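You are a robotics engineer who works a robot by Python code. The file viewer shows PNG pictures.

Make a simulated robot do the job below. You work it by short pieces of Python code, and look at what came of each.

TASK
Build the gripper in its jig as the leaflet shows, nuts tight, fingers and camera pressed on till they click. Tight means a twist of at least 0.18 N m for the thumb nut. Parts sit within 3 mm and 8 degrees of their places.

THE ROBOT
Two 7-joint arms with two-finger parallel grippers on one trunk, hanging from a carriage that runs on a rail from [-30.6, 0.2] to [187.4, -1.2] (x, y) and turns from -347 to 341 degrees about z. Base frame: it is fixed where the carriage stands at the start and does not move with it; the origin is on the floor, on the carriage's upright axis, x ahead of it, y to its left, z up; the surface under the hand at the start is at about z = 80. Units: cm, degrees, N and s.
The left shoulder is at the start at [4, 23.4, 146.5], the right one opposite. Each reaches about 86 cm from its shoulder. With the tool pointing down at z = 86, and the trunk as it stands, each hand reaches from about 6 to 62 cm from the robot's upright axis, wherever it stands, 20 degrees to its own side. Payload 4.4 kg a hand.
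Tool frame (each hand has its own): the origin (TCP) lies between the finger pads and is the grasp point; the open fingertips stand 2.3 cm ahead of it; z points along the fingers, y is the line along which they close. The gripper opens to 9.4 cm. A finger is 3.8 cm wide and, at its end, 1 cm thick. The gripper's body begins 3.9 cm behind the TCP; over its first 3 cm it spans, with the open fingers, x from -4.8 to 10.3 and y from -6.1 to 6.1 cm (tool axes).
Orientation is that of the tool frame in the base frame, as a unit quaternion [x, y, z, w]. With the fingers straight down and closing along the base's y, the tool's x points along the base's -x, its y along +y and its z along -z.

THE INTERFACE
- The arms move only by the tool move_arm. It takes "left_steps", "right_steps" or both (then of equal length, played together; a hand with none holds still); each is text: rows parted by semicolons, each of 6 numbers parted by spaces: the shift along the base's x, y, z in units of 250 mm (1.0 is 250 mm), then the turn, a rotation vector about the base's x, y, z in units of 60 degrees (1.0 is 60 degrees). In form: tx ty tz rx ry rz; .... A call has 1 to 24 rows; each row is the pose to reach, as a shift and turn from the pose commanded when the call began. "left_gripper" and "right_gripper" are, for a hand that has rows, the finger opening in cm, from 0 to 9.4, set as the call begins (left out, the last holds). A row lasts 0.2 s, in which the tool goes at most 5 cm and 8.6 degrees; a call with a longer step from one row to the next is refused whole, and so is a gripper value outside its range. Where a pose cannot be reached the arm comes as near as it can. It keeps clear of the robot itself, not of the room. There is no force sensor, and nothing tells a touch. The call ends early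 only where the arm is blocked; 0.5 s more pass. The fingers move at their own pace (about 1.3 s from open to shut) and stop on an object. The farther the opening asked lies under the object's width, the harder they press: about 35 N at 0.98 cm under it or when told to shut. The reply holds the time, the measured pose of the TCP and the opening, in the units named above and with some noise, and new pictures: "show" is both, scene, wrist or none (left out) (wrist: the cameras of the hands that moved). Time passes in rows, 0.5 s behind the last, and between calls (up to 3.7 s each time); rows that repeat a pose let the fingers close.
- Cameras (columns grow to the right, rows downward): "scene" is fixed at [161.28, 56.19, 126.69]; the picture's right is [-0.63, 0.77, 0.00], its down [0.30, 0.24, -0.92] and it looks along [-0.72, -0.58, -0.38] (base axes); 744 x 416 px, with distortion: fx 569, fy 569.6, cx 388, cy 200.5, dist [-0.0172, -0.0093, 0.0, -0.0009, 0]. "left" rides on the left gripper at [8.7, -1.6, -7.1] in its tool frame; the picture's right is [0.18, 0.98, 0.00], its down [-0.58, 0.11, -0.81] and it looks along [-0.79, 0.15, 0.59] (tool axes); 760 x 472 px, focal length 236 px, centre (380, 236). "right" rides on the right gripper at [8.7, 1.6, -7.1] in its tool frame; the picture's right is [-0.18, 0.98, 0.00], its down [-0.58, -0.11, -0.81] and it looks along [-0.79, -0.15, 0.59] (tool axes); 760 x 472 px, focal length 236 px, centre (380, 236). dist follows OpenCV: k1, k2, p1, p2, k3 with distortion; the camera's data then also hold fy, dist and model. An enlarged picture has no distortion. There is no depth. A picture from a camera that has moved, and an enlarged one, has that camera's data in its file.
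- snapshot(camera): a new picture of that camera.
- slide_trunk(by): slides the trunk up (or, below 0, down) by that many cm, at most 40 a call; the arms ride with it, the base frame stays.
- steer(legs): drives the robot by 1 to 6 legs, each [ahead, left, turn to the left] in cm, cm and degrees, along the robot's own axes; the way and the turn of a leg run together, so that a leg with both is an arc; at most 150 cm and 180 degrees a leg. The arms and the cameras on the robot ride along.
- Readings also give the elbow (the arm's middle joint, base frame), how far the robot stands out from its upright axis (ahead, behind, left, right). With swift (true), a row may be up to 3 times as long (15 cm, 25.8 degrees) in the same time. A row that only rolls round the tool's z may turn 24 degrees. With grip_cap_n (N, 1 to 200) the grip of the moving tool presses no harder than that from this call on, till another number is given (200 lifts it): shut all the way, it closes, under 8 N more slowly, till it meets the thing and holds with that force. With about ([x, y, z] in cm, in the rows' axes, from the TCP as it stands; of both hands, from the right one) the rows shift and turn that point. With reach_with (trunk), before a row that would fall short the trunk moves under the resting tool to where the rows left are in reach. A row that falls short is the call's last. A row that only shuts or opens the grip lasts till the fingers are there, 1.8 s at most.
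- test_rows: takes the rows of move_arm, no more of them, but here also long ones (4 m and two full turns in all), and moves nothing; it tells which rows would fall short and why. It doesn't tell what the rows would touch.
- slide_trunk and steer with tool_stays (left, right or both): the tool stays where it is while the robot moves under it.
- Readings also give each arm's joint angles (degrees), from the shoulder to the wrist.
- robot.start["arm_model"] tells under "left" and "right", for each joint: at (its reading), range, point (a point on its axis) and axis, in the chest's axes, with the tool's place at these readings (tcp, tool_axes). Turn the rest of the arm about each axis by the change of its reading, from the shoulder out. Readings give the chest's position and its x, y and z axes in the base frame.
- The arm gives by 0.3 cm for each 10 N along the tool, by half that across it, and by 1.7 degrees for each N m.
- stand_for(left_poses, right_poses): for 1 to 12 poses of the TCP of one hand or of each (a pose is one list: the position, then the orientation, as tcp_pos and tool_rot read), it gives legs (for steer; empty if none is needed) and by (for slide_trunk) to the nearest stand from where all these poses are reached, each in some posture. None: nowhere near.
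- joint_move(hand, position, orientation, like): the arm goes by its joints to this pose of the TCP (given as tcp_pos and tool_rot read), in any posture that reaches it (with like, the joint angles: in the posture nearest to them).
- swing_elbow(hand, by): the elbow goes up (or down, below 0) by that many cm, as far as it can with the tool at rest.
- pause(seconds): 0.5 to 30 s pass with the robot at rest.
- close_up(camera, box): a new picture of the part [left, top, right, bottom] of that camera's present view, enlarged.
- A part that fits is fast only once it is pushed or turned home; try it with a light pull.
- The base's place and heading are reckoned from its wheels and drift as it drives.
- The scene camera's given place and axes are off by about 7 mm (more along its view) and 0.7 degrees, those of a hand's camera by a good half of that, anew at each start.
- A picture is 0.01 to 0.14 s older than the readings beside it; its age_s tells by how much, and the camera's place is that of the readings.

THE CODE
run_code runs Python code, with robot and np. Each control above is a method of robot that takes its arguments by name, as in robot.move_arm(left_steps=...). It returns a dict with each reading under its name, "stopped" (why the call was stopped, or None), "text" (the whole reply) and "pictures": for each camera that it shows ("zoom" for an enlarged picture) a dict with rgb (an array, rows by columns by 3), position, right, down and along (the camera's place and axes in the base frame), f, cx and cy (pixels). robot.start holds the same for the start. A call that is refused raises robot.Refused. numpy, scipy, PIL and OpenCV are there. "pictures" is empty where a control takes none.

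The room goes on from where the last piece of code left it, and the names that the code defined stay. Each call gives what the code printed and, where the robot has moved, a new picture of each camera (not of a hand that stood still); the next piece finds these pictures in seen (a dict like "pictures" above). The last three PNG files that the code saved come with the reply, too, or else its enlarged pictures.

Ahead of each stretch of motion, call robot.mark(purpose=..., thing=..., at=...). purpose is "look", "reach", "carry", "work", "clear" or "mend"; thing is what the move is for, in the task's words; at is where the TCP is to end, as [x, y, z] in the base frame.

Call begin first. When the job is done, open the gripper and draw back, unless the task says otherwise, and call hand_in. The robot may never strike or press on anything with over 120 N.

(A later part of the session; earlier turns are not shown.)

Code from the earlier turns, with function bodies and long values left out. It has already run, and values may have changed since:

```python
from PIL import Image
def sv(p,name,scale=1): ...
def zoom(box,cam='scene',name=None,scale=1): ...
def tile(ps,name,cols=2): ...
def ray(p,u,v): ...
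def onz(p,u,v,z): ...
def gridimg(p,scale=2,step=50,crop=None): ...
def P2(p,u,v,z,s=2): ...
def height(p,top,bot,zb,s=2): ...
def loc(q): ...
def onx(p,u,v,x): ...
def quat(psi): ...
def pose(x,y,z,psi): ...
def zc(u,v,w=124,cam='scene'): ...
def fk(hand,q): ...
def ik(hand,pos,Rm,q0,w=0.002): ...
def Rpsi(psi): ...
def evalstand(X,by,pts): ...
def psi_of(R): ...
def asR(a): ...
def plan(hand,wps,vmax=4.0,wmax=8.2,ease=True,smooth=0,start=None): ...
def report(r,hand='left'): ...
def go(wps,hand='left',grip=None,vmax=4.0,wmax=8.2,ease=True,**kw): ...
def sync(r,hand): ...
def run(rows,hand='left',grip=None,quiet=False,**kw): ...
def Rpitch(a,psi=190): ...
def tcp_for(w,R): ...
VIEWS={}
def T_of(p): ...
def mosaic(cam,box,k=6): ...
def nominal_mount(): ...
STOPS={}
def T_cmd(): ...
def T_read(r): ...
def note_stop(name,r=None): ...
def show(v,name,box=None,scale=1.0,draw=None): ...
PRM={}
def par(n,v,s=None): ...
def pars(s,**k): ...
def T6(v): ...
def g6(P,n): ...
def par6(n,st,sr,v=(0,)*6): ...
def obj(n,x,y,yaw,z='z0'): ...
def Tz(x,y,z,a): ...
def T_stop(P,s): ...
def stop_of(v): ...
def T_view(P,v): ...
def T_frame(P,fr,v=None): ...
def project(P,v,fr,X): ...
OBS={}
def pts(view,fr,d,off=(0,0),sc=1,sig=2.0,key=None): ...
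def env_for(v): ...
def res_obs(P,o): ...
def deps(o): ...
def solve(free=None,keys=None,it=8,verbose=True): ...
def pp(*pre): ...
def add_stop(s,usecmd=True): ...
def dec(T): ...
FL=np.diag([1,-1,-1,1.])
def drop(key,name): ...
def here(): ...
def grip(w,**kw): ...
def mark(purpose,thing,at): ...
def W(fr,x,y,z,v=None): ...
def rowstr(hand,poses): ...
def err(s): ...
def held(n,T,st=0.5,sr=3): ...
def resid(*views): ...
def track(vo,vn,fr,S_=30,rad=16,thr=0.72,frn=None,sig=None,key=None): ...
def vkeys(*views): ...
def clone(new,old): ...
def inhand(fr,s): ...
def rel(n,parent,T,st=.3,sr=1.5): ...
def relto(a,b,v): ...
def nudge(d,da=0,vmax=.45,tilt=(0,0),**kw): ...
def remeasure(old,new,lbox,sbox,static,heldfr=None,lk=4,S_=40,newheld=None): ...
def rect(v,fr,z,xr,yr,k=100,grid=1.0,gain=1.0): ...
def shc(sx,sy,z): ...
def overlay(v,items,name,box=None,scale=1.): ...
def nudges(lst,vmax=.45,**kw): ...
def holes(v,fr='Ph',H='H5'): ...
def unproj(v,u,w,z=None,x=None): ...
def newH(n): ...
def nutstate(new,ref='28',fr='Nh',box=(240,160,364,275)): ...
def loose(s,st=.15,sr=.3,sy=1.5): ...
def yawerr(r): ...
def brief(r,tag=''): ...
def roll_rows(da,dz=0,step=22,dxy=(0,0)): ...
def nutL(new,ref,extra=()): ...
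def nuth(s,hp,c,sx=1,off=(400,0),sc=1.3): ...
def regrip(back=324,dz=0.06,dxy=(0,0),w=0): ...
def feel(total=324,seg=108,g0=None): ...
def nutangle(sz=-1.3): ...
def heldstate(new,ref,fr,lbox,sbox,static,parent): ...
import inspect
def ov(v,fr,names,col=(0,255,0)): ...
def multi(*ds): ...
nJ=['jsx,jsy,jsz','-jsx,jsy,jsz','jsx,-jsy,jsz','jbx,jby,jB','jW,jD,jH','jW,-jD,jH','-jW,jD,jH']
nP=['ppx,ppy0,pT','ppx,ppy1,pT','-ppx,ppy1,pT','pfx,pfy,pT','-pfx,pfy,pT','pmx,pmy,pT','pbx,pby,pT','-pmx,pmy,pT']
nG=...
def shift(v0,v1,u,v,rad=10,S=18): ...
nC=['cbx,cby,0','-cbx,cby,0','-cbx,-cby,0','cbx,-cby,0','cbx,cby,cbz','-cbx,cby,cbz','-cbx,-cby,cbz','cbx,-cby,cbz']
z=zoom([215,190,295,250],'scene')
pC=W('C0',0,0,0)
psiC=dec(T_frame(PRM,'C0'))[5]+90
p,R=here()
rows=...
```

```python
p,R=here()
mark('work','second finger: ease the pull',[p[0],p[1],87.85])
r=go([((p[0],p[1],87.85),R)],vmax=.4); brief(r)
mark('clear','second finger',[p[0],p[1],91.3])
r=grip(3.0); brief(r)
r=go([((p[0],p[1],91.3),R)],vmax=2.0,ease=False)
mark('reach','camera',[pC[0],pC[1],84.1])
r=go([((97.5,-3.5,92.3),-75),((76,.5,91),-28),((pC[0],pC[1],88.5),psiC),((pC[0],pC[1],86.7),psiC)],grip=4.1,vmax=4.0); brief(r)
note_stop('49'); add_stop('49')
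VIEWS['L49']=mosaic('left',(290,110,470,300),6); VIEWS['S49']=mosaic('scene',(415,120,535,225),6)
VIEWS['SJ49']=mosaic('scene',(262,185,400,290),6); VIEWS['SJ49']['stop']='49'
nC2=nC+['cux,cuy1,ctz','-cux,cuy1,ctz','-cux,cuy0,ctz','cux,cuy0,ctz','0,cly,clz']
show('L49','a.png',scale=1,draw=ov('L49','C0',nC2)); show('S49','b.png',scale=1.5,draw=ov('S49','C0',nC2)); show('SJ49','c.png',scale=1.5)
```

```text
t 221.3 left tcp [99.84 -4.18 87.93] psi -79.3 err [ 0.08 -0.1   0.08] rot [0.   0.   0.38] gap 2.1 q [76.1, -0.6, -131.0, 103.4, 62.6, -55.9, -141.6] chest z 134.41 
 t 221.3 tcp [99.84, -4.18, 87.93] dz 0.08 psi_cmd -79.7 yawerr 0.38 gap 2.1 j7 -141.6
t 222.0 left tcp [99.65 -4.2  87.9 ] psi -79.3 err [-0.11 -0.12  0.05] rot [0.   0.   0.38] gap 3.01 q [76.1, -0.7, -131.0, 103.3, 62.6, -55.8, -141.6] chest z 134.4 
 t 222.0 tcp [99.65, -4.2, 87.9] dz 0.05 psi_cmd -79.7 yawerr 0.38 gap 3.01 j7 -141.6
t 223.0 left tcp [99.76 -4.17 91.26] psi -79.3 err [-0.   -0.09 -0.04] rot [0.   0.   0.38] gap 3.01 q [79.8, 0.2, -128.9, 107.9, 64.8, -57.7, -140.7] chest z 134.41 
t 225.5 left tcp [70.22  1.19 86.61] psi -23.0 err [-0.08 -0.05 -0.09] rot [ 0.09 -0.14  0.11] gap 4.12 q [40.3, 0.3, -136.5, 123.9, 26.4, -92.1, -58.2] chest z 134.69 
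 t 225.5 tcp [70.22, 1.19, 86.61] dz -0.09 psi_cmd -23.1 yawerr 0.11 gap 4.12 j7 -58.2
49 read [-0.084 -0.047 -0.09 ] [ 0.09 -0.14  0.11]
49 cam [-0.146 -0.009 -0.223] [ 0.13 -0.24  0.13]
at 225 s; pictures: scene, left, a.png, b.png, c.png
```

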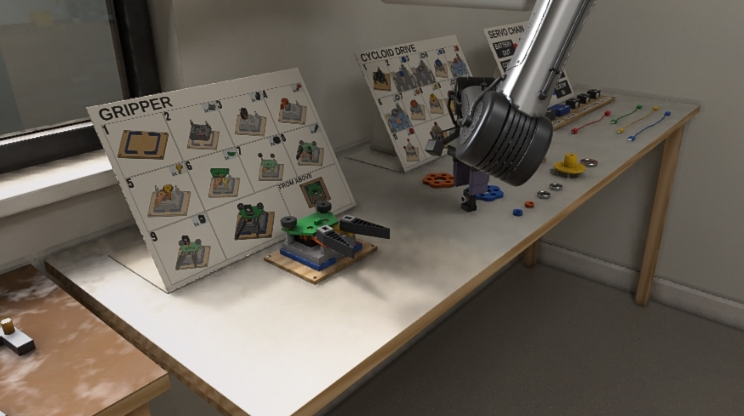

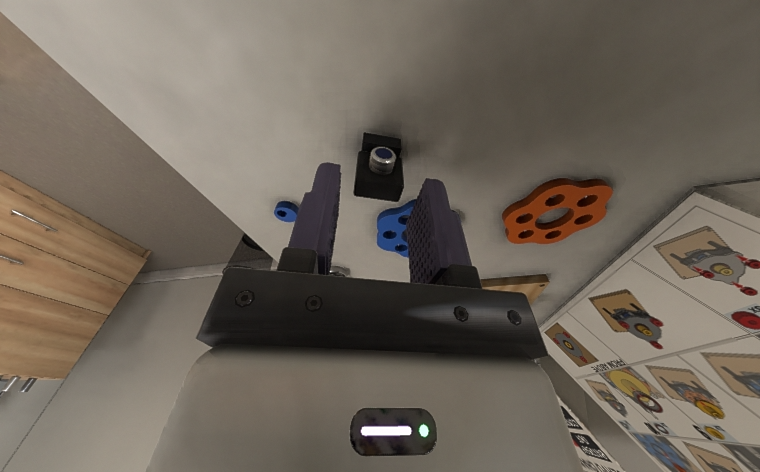

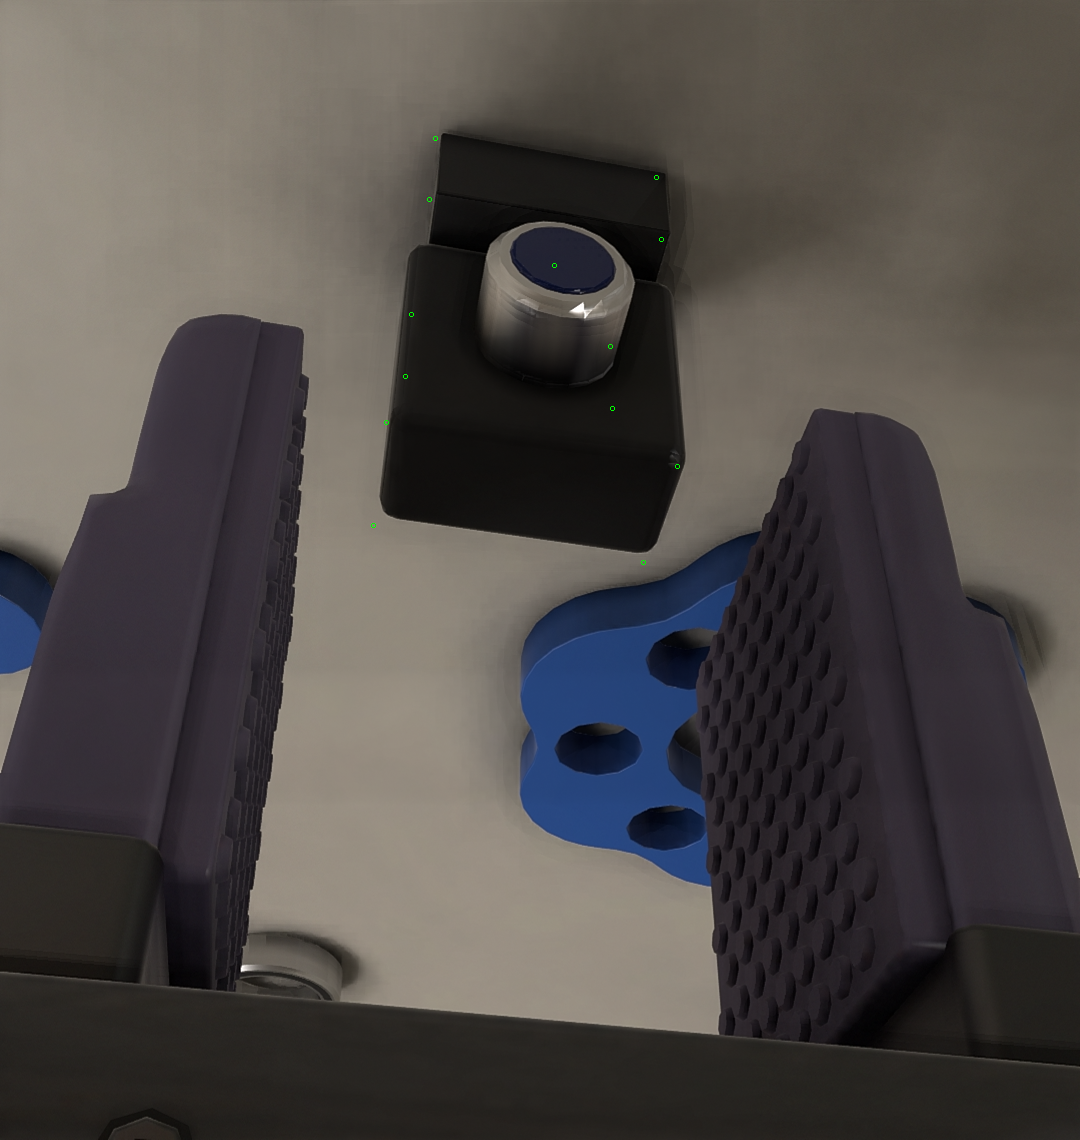

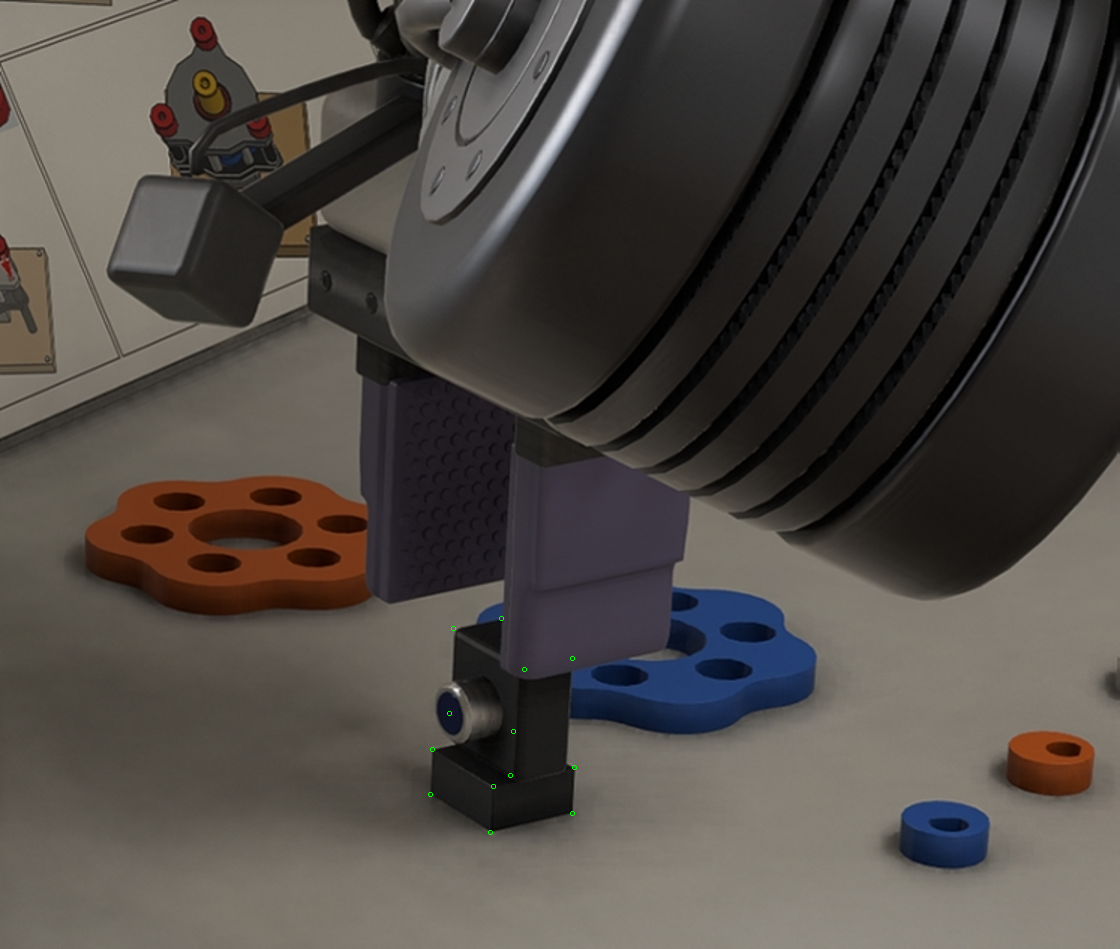

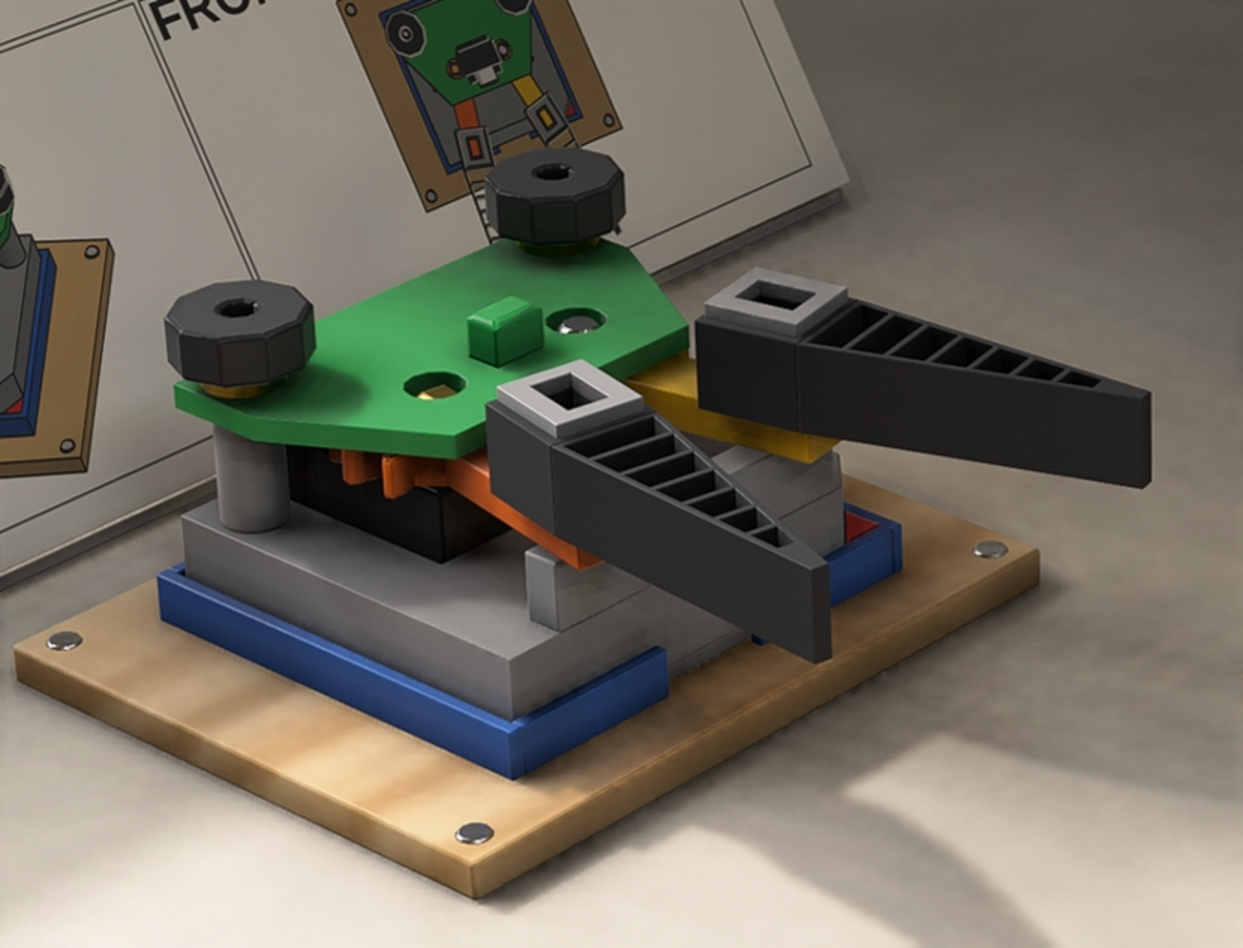

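```python
pts('L49','C0',{'-cbx,cby,0':(442,133),'cbx,cby,0':(665,173),'-cbx,cby,cbz':(436,193),'cbx,cby,cbz':(670,233),'0,cly,clz':(563,259)},sig=1.5)
pts('L49','C0',{'-cux,cuy0,ctz':(379,519),'cux,cuy0,ctz':(652,556)},sig=3,key=('L49','C0','q'))
pts('S49','tool',{'td,te2,tg':(326,280),'td,te1,tg':(372,301)},sc=1.5,sig=1.2)
OBS.pop(('LC48','C0','p'))
solve(free=['st49','C0','cux','cuy0','cuy1','ctz','cly','clz','cbx','cby','cbz'],keys=vkeys('L49','S49','SC48')+[('S22','C0','p')]); e49,a49=err('49')
print({k:round(float(PRM[k]),3) for k in ['cux','cuy0','cuy1','ctz','cly','clz','cbx','cby','cbz']},dec(T_frame(PRM,'C0'))); inhand('C0','49')
newH('H10'); rel('P4','H10',np.linalg.inv(T_frame(PRM,'H9'))@T_frame(PRM,'P3'),.01,.05)
track('SJ44','SJ49','P3',frn='P4',S_=10,rad=10); track('SJ44','SJ49','H9',frn='H10',S_=10,rad=10)
solve(free=['H10','P4'],keys=vkeys('SJ49')); relto('J','H10','L49')
pP=W('P4',0,(PRM['ppy0']+PRM['ppy1'])/2,PRM['pT']); aP=dec(T_frame(PRM,'P4'))[5]; print(pP,aP)
```

```text
SC48 C0 p rms 0.60 med 0.24 []
L49 C0 p rms 0.35 med 0.14 []
L49 C0 p rms 1.64 med 0.87 []
S49 tool p rms 0.79 med 0.39 []
S22 C0 p rms 0.53 med 0.48 []
49 true [70.223  1.274 86.701] psi -22.99 true-cmd [-0.081  0.036  0.001] [ 0.08 -0.14  0.07]
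{'cux': 1.346, 'cuy0': -0.733, 'cuy1': 0.568, 'ctz': 3.844, 'cly': 1.518, 'clz': 2.487, 'cbx': 1.187, 'cby': 1.089, 'cbz': 1.091} [  70.283    1.22    79.988   -0.      -0.    -113.107]
C0 in hand [  0.065  -0.042  -6.713  -0.178  -0.029 -90.117]
track SJ44 SJ49 P3 6 of 7
track SJ44 SJ49 H9 2 of 2
SJ49 P4 p rms 0.37 med 0.34 []
SJ49 H10 p rms 0.18 med 0.16 []
H10 in J [-0.036  0.035  0.805  0.     0.002  0.071]
[102.352  -8.503  85.735] -0.49
at 225 s; pictures: none, as the robot has not moved
```

```python
pC=W('C0',0,0,0); tg_=np.array([pC[0]+.06,pC[1]-.03,84.12])
mark('reach','camera',tg_)
r=go([(tg_,-23.15)],vmax=1.1); brief(r)
r=grip(0); brief(r)
assert 2.4<r['left_finger_gap']<2.9
psiP=aP+90-.15
rows=plan('left',[(tg_+[0,0,3],-23.15),((75,0,91),-8),((90,-4.5,93.6),48),((pP[0]-1.2,pP[1]+.3,93.3),86),((pP[0],pP[1],92.4),psiP),((pP[0],pP[1],91.2),psiP)],vmax=2.8,wmax=8.2)
t=robot.test_rows(left_steps=rowstr('left',rows[:24]))['text']; print(len(rows),t)
assert 'every row' in t
mark('carry','camera',[pP[0],pP[1],89.85])
r=run(rows); brief(r)
note_stop('50'); add_stop('50'); loose('50')
VIEWS['L50']=mosaic('left',(170,0,590,300),4); VIEWS['S50']=mosaic('scene',(262,150,400,290),6)
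held('Ch',FL@Tz(0,0,-4.12,-90))
show('L50','a.png',scale=.8); show('S50','b.png',scale=1.4)
```

```text
t 226.7 left tcp [70.38  1.16 83.96] psi -23.1 err [ 0.04 -0.03 -0.16] rot [ 0.09 -0.14  0.08] gap 4.12 q [34.8, 5.4, -132.6, 119.4, 21.6, -90.9, -66.4] chest z 134.71 
 t 226.7 tcp [70.38, 1.16, 83.96] dz -0.16 psi_cmd -23.1 yawerr 0.08 gap 4.12 j7 -66.4
t 227.4 left tcp [70.38  1.17 83.96] psi -23.1 err [ 0.04 -0.02 -0.16] rot [ 0.09 -0.14  0.08] gap 2.74 q [34.8, 5.4, -132.7, 119.4, 21.6, -90.9, -66.3] chest z 134.71 
 t 227.4 tcp [70.38, 1.17, 83.96] dz -0.16 psi_cmd -23.1 yawerr 0.08 gap 2.74 j7 -66.3
17 every row is in reach
t 231.3 left tcp [102.42  -8.41  91.04] psi 89.5 err [ 0.07  0.09 -0.16] rot [-0.08 -0.08  0.15] gap 2.73 q [33.4, 5.0, -75.6, 98.5, 34.1, -100.8, -10.6] chest z 134.71 
 t 231.3 tcp [102.42, -8.41, 91.04] dz -0.16 psi_cmd 89.4 yawerr 0.15 gap 2.73 j7 -10.6
50 read [ 0.068  0.093 -0.16 ] [-0.08 -0.08  0.15]
50 cam [-0.086  0.039 -0.087] [-0.1   0.08  0.22]
at 231 s; pictures: scene, left, a.png, b.png
```

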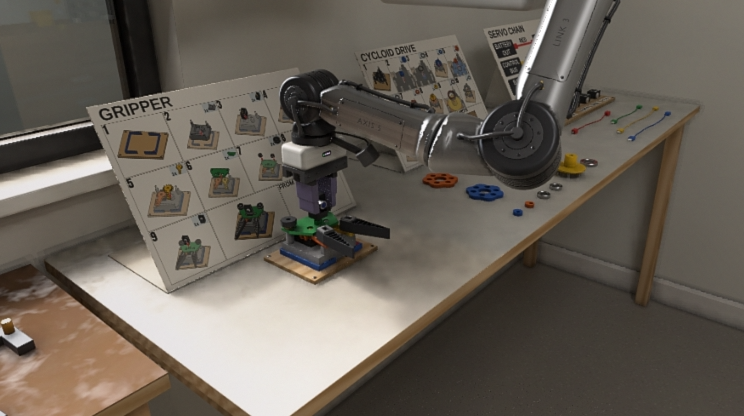

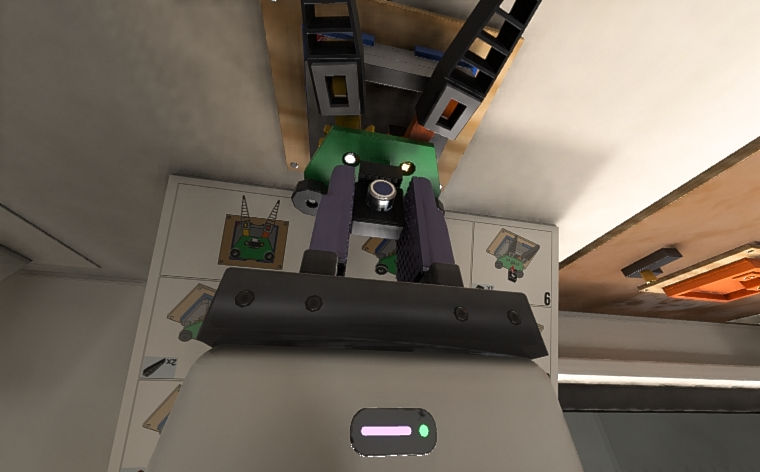

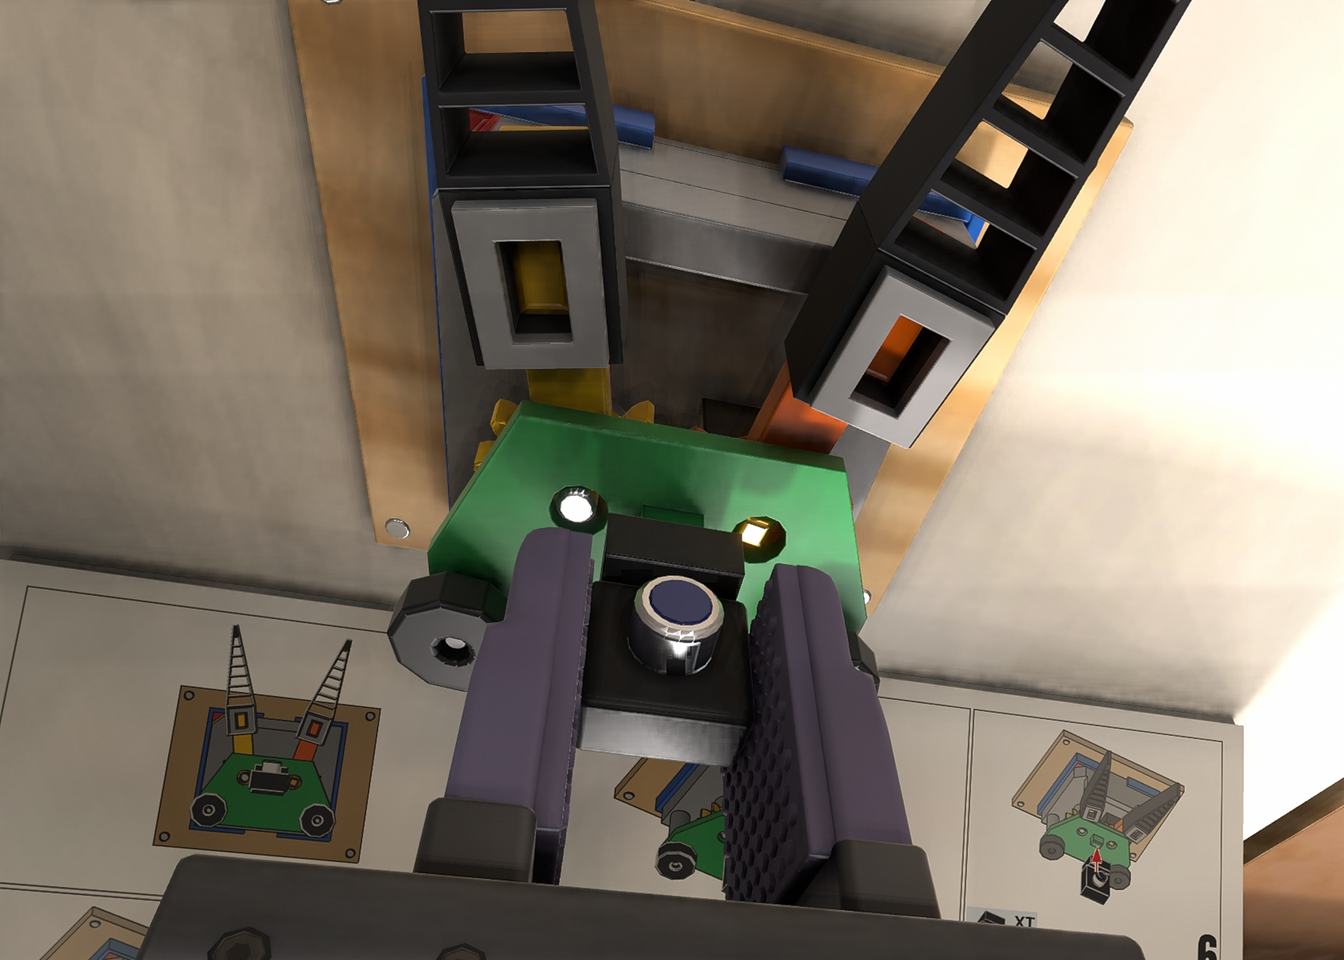

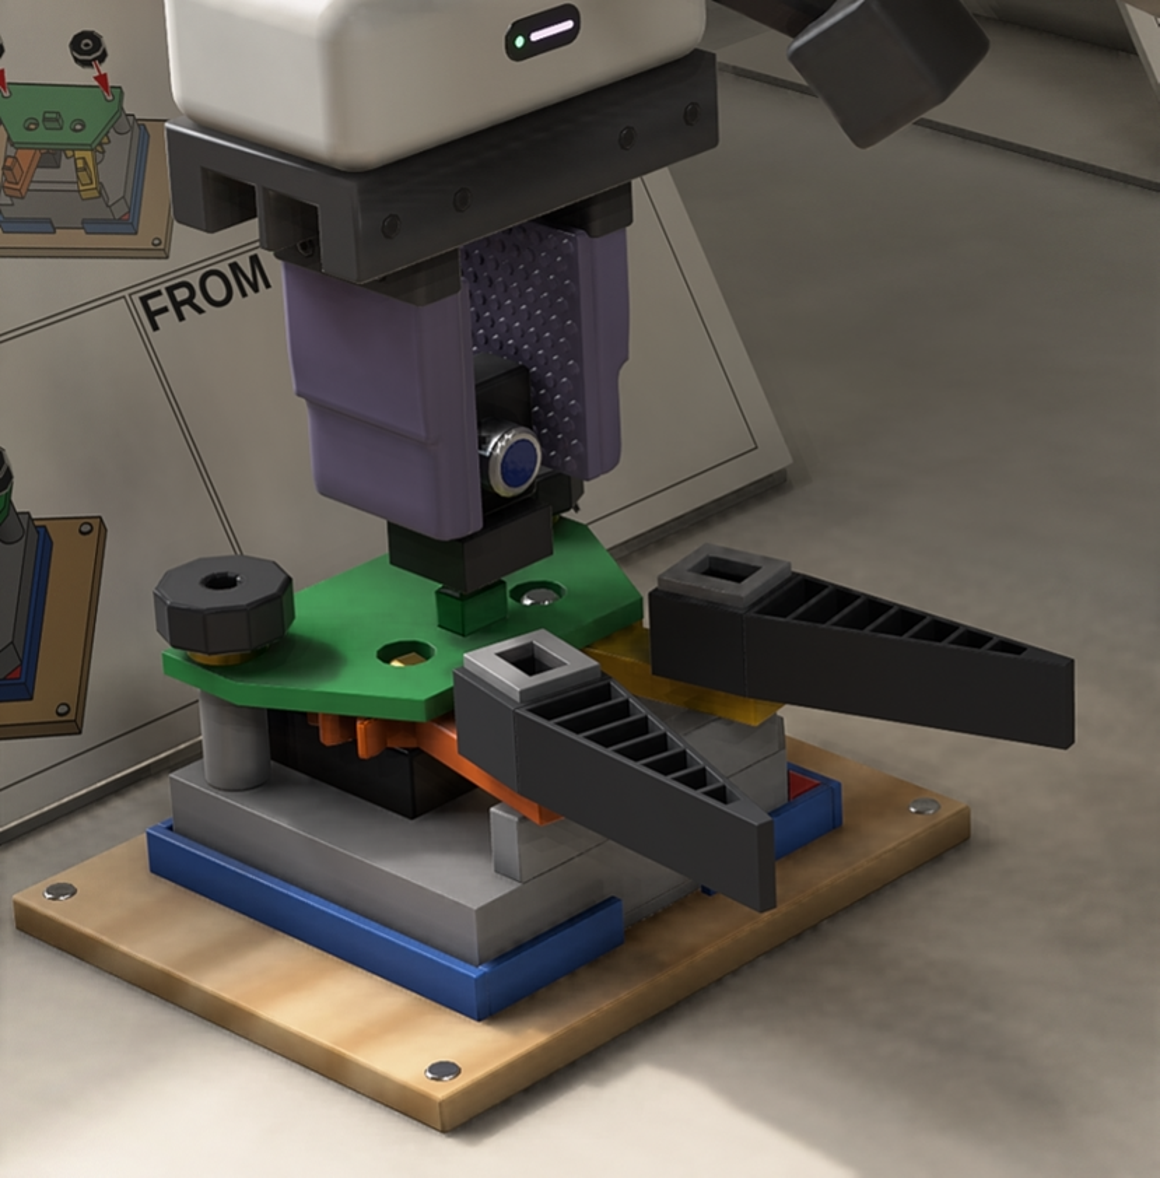

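```python
show('L50','a.png',(620,480,1100,900),2.6,multi(ov('L50','Ch',nC2,(255,0,0)),ov('L50','P4',nP+['pfx,pfy,0','-pfx,pfy,0'])))
im=show('S50',None,(230,270,470,500),4.6,multi(ov('S50','Ch',nC2,(255,0,0)),ov('S50','P4',nP)))
Image.fromarray((255*(np.array(im)/255.)**.7).astype(np.uint8)).save('b.png')
show('L50','c.png',(440,200,1300,760),1.5,multi(ov('L50','J',nJ+['-jsx,-jsy,jsz','-jbx,-jby,jB']),ov('L50','FA',nG)))
```

```text
at 231 s; pictures: a.png, b.png, c.png
```

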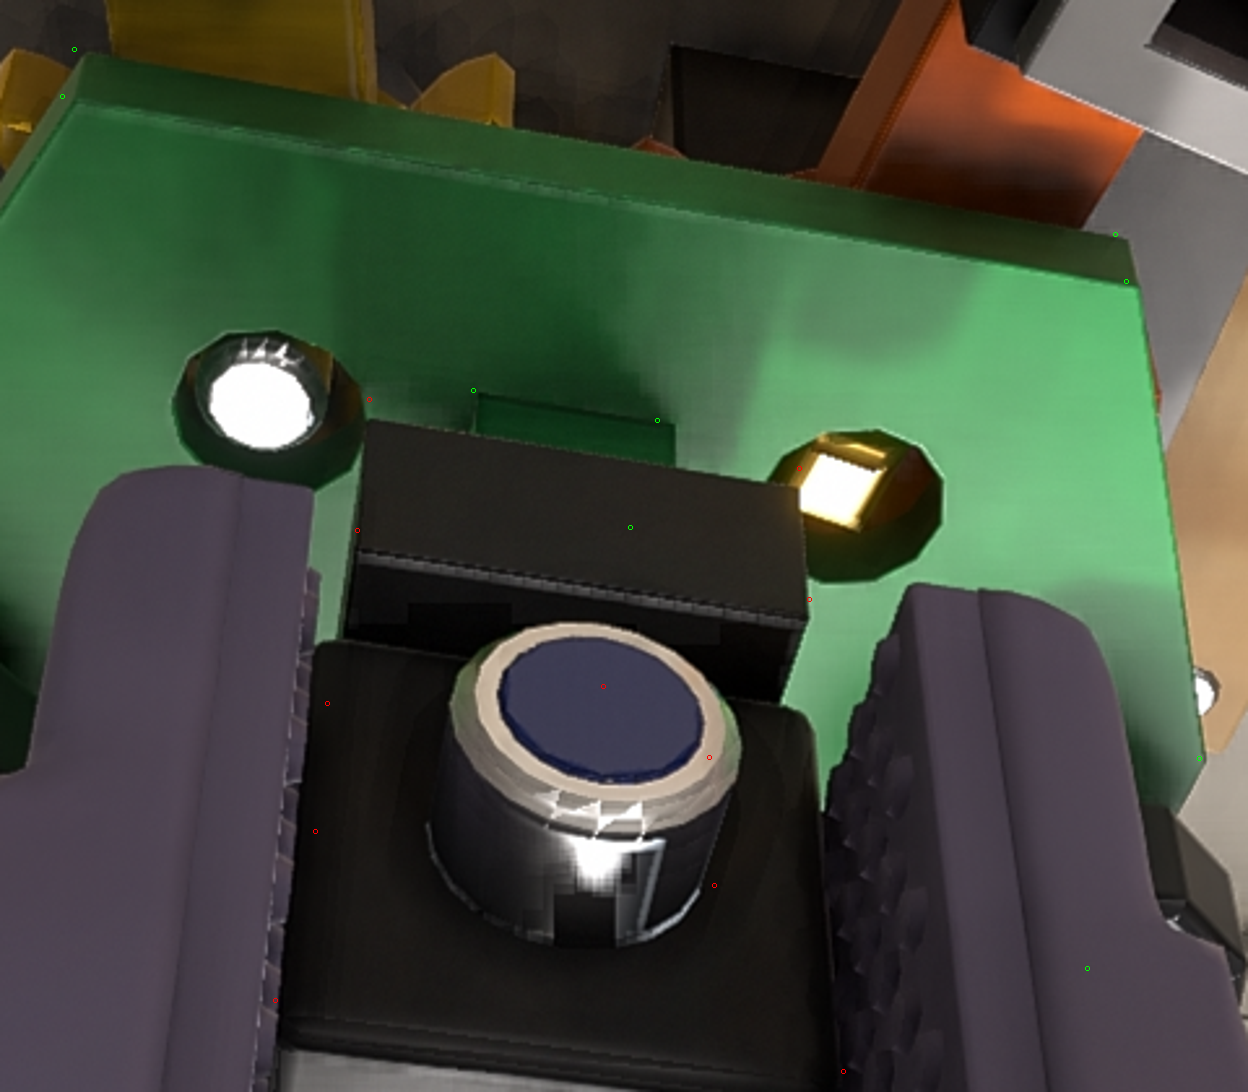

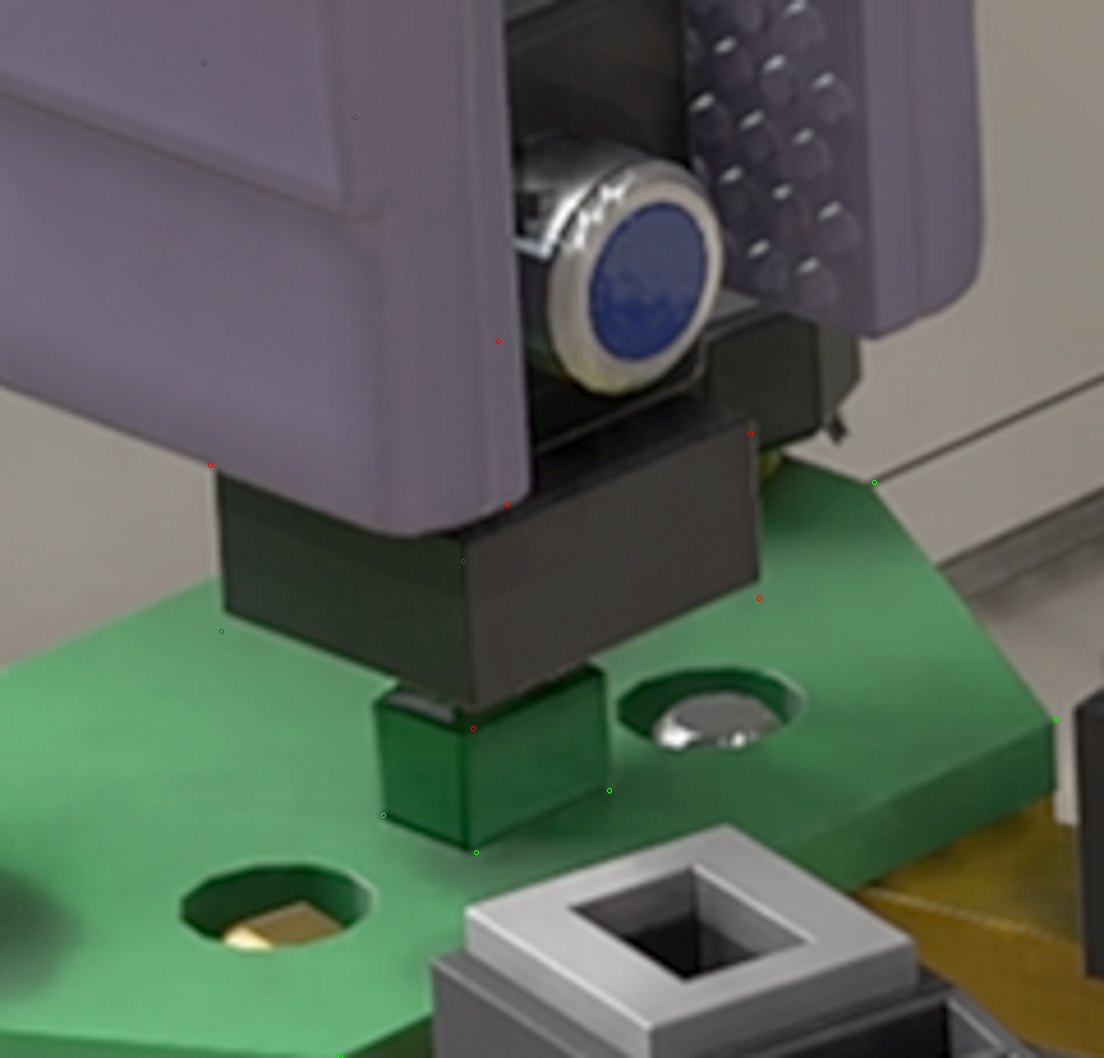

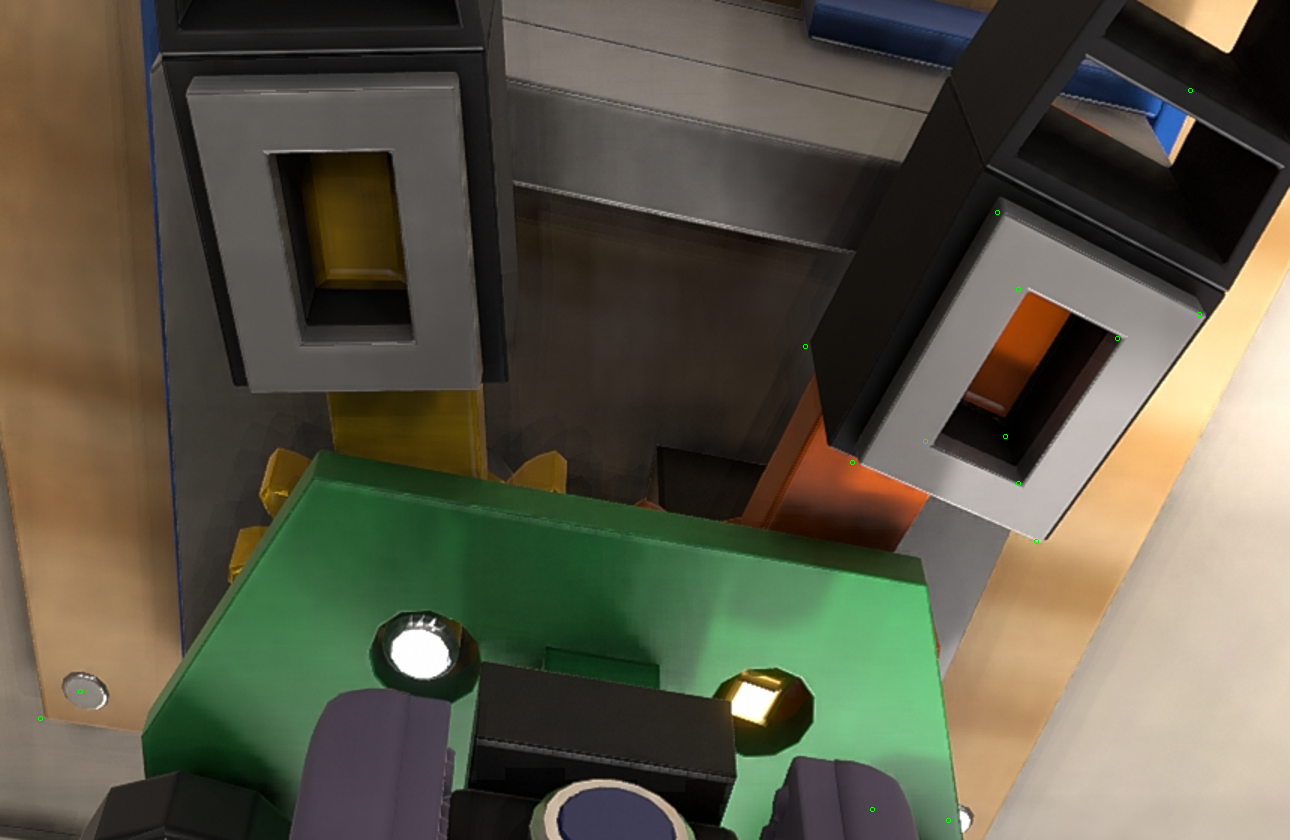

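```python
o=(620,480)
pts('L50','Ch',{'-cbx,cby,0':(367,420),'cbx,cby,0':(799,487),'-cbx,cby,cbz':(355,552),'cbx,cby,cbz':(809,619),'0,cly,clz':(602,709)},off=o,sc=2.6,sig=1.3)
pts('L50','P4',{'-pfx,pfy,0':(85,53),'-pfx,pfy,pT':(73,100),'pfx,pfy,0':(1129,238),'pfx,pfy,pT':(1139,287),'-ppx,ppy1,pT':(478,393),'ppx,ppy1,pT':(675,424),'pmx,pmy,pT':(1207,759)},off=o,sc=2.6,sig=1.5)
o=(230,270)
pts('S50','Ch',{'cbx,-cby,0':(224,611),'cbx,cby,0':(474,709),'-cbx,cby,0':(761,579),'cbx,cby,cbz':(466,543),'-cbx,cby,cbz':(754,415),'0,cly,clz':(648,281)},off=o,sc=4.6,sig=1)
pts('S50','P4',{'ppx,ppy0,pT':(383,816),'ppx,ppy1,pT':(470,851),'-ppx,ppy1,pT':(611,788),'-pfx,pfy,pT':(1053,720),'-pmx,pmy,pT':(874,485)},off=o,sc=4.6,sig=1)
pts('S50','tool',{'td,te2,tg':(391,226),'td,te1,tg':(461,200),'td,-te1,tg':(627,138),'td,-te2,tg':(692,114)},sc=1.4,sig=1.2)
o=(440,200)
pts('L50','J',{'-jsx,-jsy,jsz':(85,690),'-jbx,-jby,jB':(44,718)},off=o,sc=1.5,sig=2)
pts('L50','FA',{'-fgx,fgy,fgz':(1004,212),'fgx,fgy,fgz':(1206,316),'fgx,-fgy,fgz':(1043,542),'-fgx,-fgy,fgz':(859,464),'-fhx,fhy,fgz':(1028,288),'fhx,fhy,fgz':(1126,339),'fhx,-fhy,fgz':(1025,486),'-fhx,-fhy,fgz':(929,445)},off=o,sc=1.5,sig=3)
solve(free=['st50','Ch','H10','P4'],keys=vkeys('L50','S50','SJ49')); err('50'); inhand('Ch','50')
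d=relto('P4','Ch','L50'); print('peg',(PRM['ppy0']+PRM['ppy1'])/2,PRM['pT'])
# direct: free the peg's own place and size
sv={k:PRM[k] for k in PRM}
pars(.1,qx=0,qw=PRM['ppx'],qy0=PRM['ppy0'],qy1=PRM['ppy1'])
pts('L50','P4',{'qx-qw,qy1,pT':(478,393),'qx+qw,qy1,pT':(675,424)},off=(620,480),sc=2.6,sig=1.5,key='q1')
pts('S50','P4',{'qx+qw,qy0,pT':(383,816),'qx+qw,qy1,pT':(470,851),'qx-qw,qy1,pT':(611,788)},off=(230,270),sc=4.6,sig=1,key='q2')
solve(free=['qx','qw','qy0','qy1'],keys=['q1','q2']); print({k:round(float(PRM[k]),3) for k in ['qx','qw','qy0','qy1']}); OBS.pop('q1');OBS.pop('q2');
# leaflet from above, for where the camera's base sits
z=zoom([212,188,292,276],'left'); Image.fromarray(z['rgb'][::-1,::-1]).resize((z['rgb'].shape[1]*2,z['rgb'].shape[0]*2),Image.BICUBIC).save('a.png')
```

```text
SJ49 P4 p rms 0.43 med 0.28 []
SJ49 H10 p rms 0.35 med 0.25 []
L50 Ch p rms 0.25 med 0.18 []
L50 P4 p rms 1.09 med 0.51 []
S50 Ch p rms 0.26 med 0.16 []
S50 P4 p rms 0.48 med 0.30 []
S50 tool p rms 0.35 med 0.32 []
L50 J p rms 0.80 med 0.53 []
L50 FA p rms 1.07 med 0.62 []
50 true [102.287  -8.456  91.109] psi 89.47 true-cmd [-0.065  0.047 -0.091] [-0.13 -0.02  0.11]
Ch in hand [ -0.041   0.     -4.013   0.107   0.078 -89.926]
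Ch in P4 [-0.071 -0.406  1.835 -0.125  0.083  0.053]
peg -0.4056507518218154 0.47617532348385316
L50 P4 p rms 0.45 med 0.22 []
S50 P4 p rms 0.37 med 0.27 []
{'qx': 0.001, 'qw': 0.59, 'qy0': -0.781, 'qy1': -0.008}
at 231 s; pictures: a.png
```

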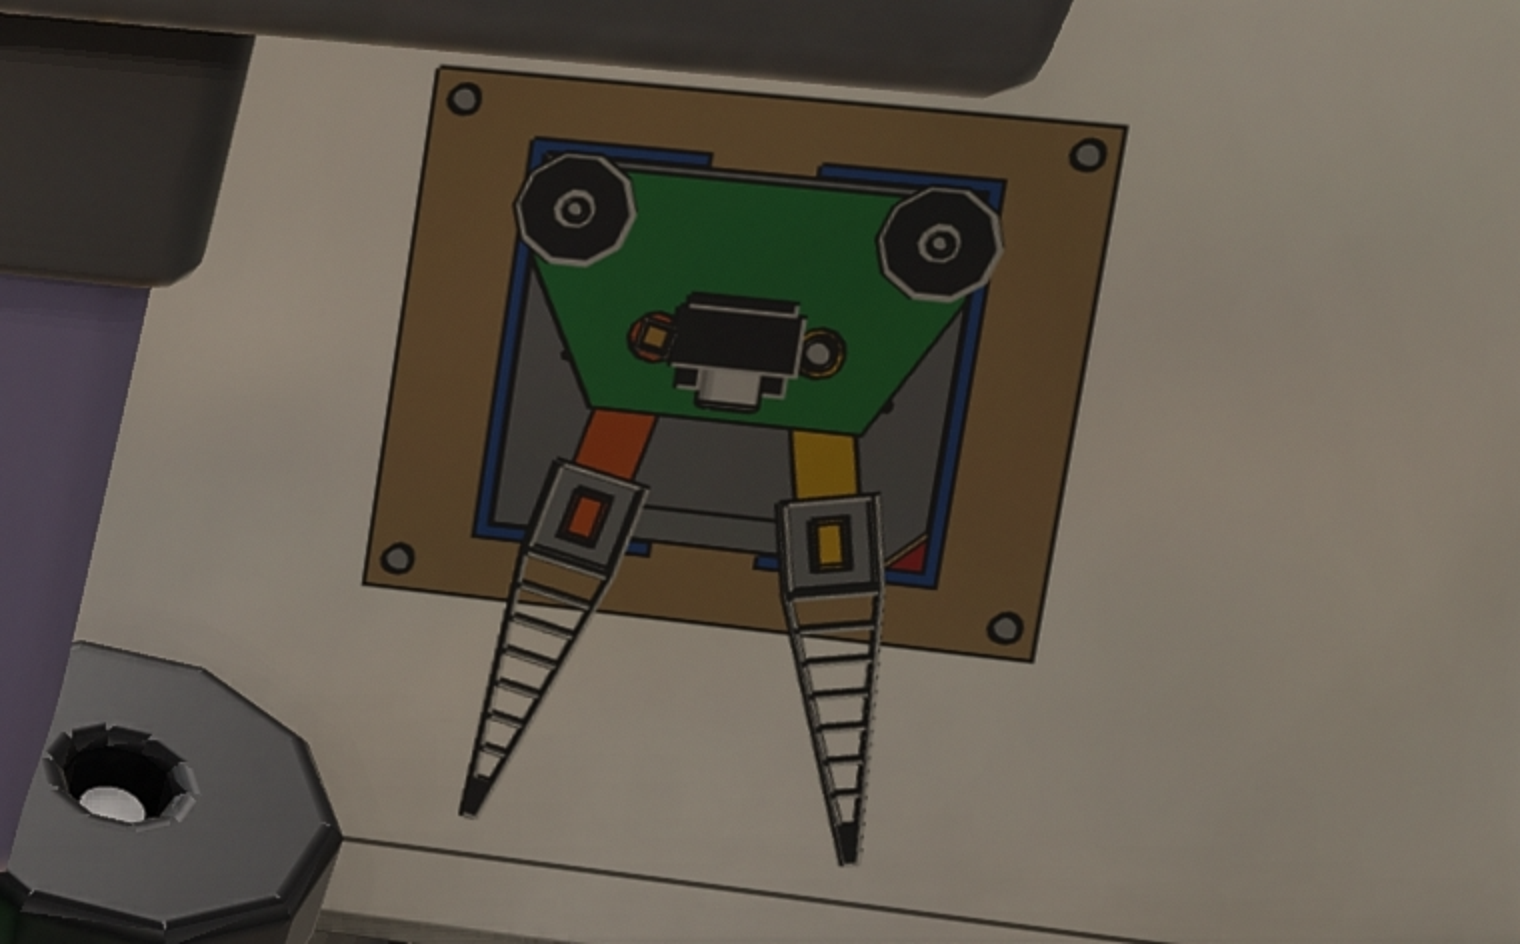

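```python
r=nudges([((.1,.01,-.25),0),((.1,.01,-.95),0)],vmax=.3); brief(r)
d=heldstate('51','50','Ch',(170,0,590,300),(262,150,400,290),['P4','FA','J'],'P4')
im=show('S51',None,(230,270,470,500),4); Image.fromarray((255*(np.array(im)/255.)**.7).astype(np.uint8)).save('b.png')
```

```text
t 232.5 left tcp [102.27  -8.54  90.57] psi 89.4 err [-0.18 -0.05  0.32] rot [-0.08  0.08 -0.01] gap 2.73 q [33.3, 4.7, -75.8, 97.3, 34.0, -99.9, -11.1] chest z 134.73 
 t 232.5 tcp [102.27, -8.54, 90.57] dz 0.32 psi_cmd 89.4 yawerr -0.01 gap 2.73 j7 -11.1
51 read [-0.182 -0.047  0.32 ] [-0.08  0.08 -0.01]
51 cam [ 0.054 -0.09   0.186] [-0.07  0.17  0.09]
track L50 L51 P4 7 of 7
track L50 L51 FA 8 of 8
track L50 L51 J 2 of 2
track L50 L51 Ch 3 of 5
track S50 S51 tool 4 of 4
track S50 S51 Ch 3 of 6
51 true [102.432  -8.528  90.548] psi 89.39 true-cmd [-0.02  -0.035  0.298] [-0.06  0.11  0.03]
slip in hand [-0.02 -0.03  0.34  0.1  -0.08  0.08]
Ch51 in P4 [ 0.05  -0.501  1.614  0.049  0.133  0.05 ]
at 233 s; pictures: scene, left, b.png
```

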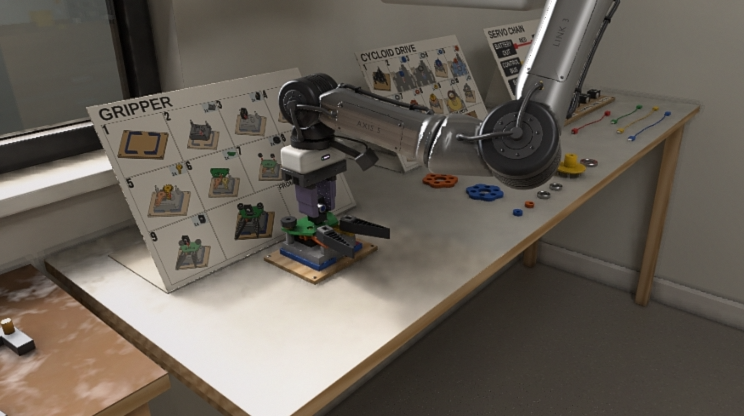

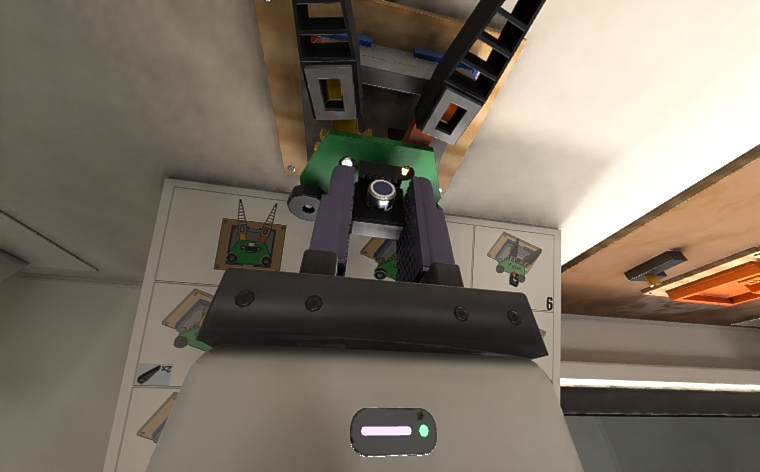

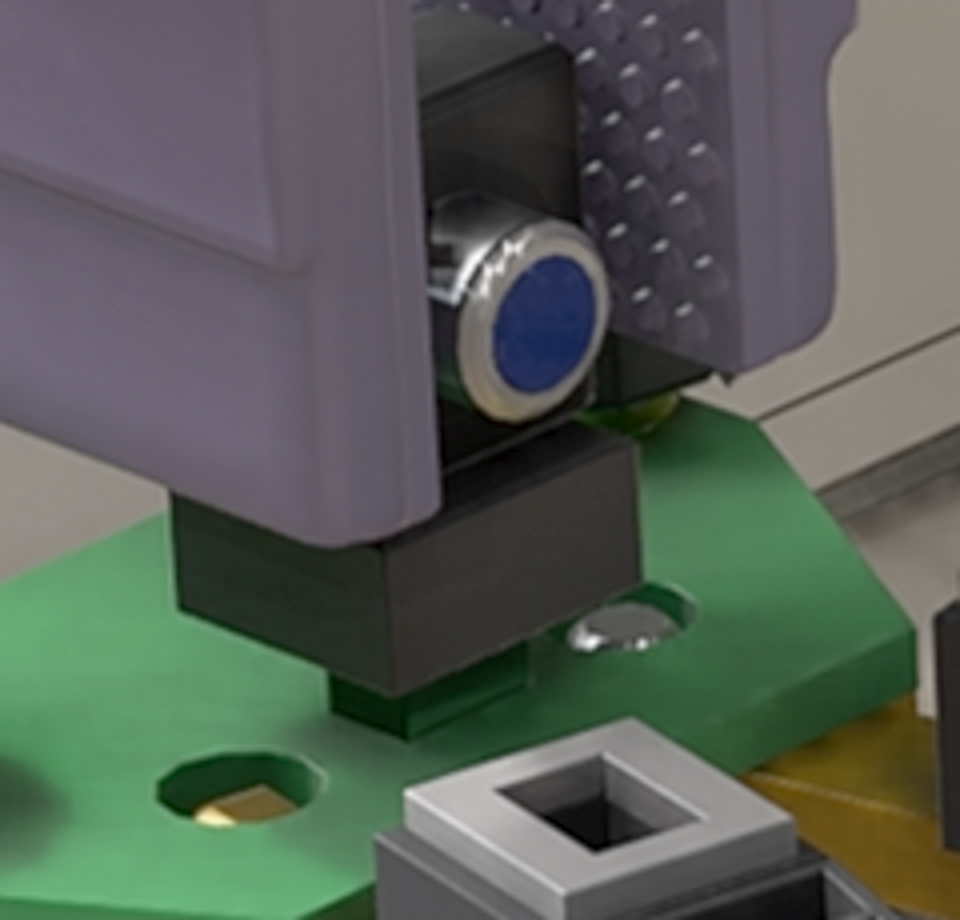

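```python
for i in range(6): PRM['Ch51_%d'%i]=PRM['Ch_%d'%i]
show('L51','a.png',(620,480,1100,900),2.6,multi(ov('L51','Ch',nC2,(255,0,0)),ov('L51','P4',nP+['pfx,pfy,0','-pfx,pfy,0'])))
im=show('S51',None,(230,270,470,500),4.6,multi(ov('S51','Ch',nC2,(255,0,0)),ov('S51','P4',nP)))
Image.fromarray((255*(np.array(im)/255.)**.7).astype(np.uint8)).save('b.png')
relto('P4','Ch','L51')
im=show('SJ49',None,(300,180,380,260),12,ov('SJ49','P4',['ppx,ppy0,pT','ppx,ppy1,pT','-ppx,ppy1,pT']+['%s,%s,%s'%(a,b,z) for a,b in (('.59','-.781'),('.59','-.008'),('-.59','-.008')) for z in (1.2,1.3,1.4)],(255,0,0))); im.save('c.png')
```

```text
Ch in P4 [ 0.066 -0.472  1.274 -0.052  0.213 -0.027]
at 233 s; pictures: a.png, b.png, c.png
```

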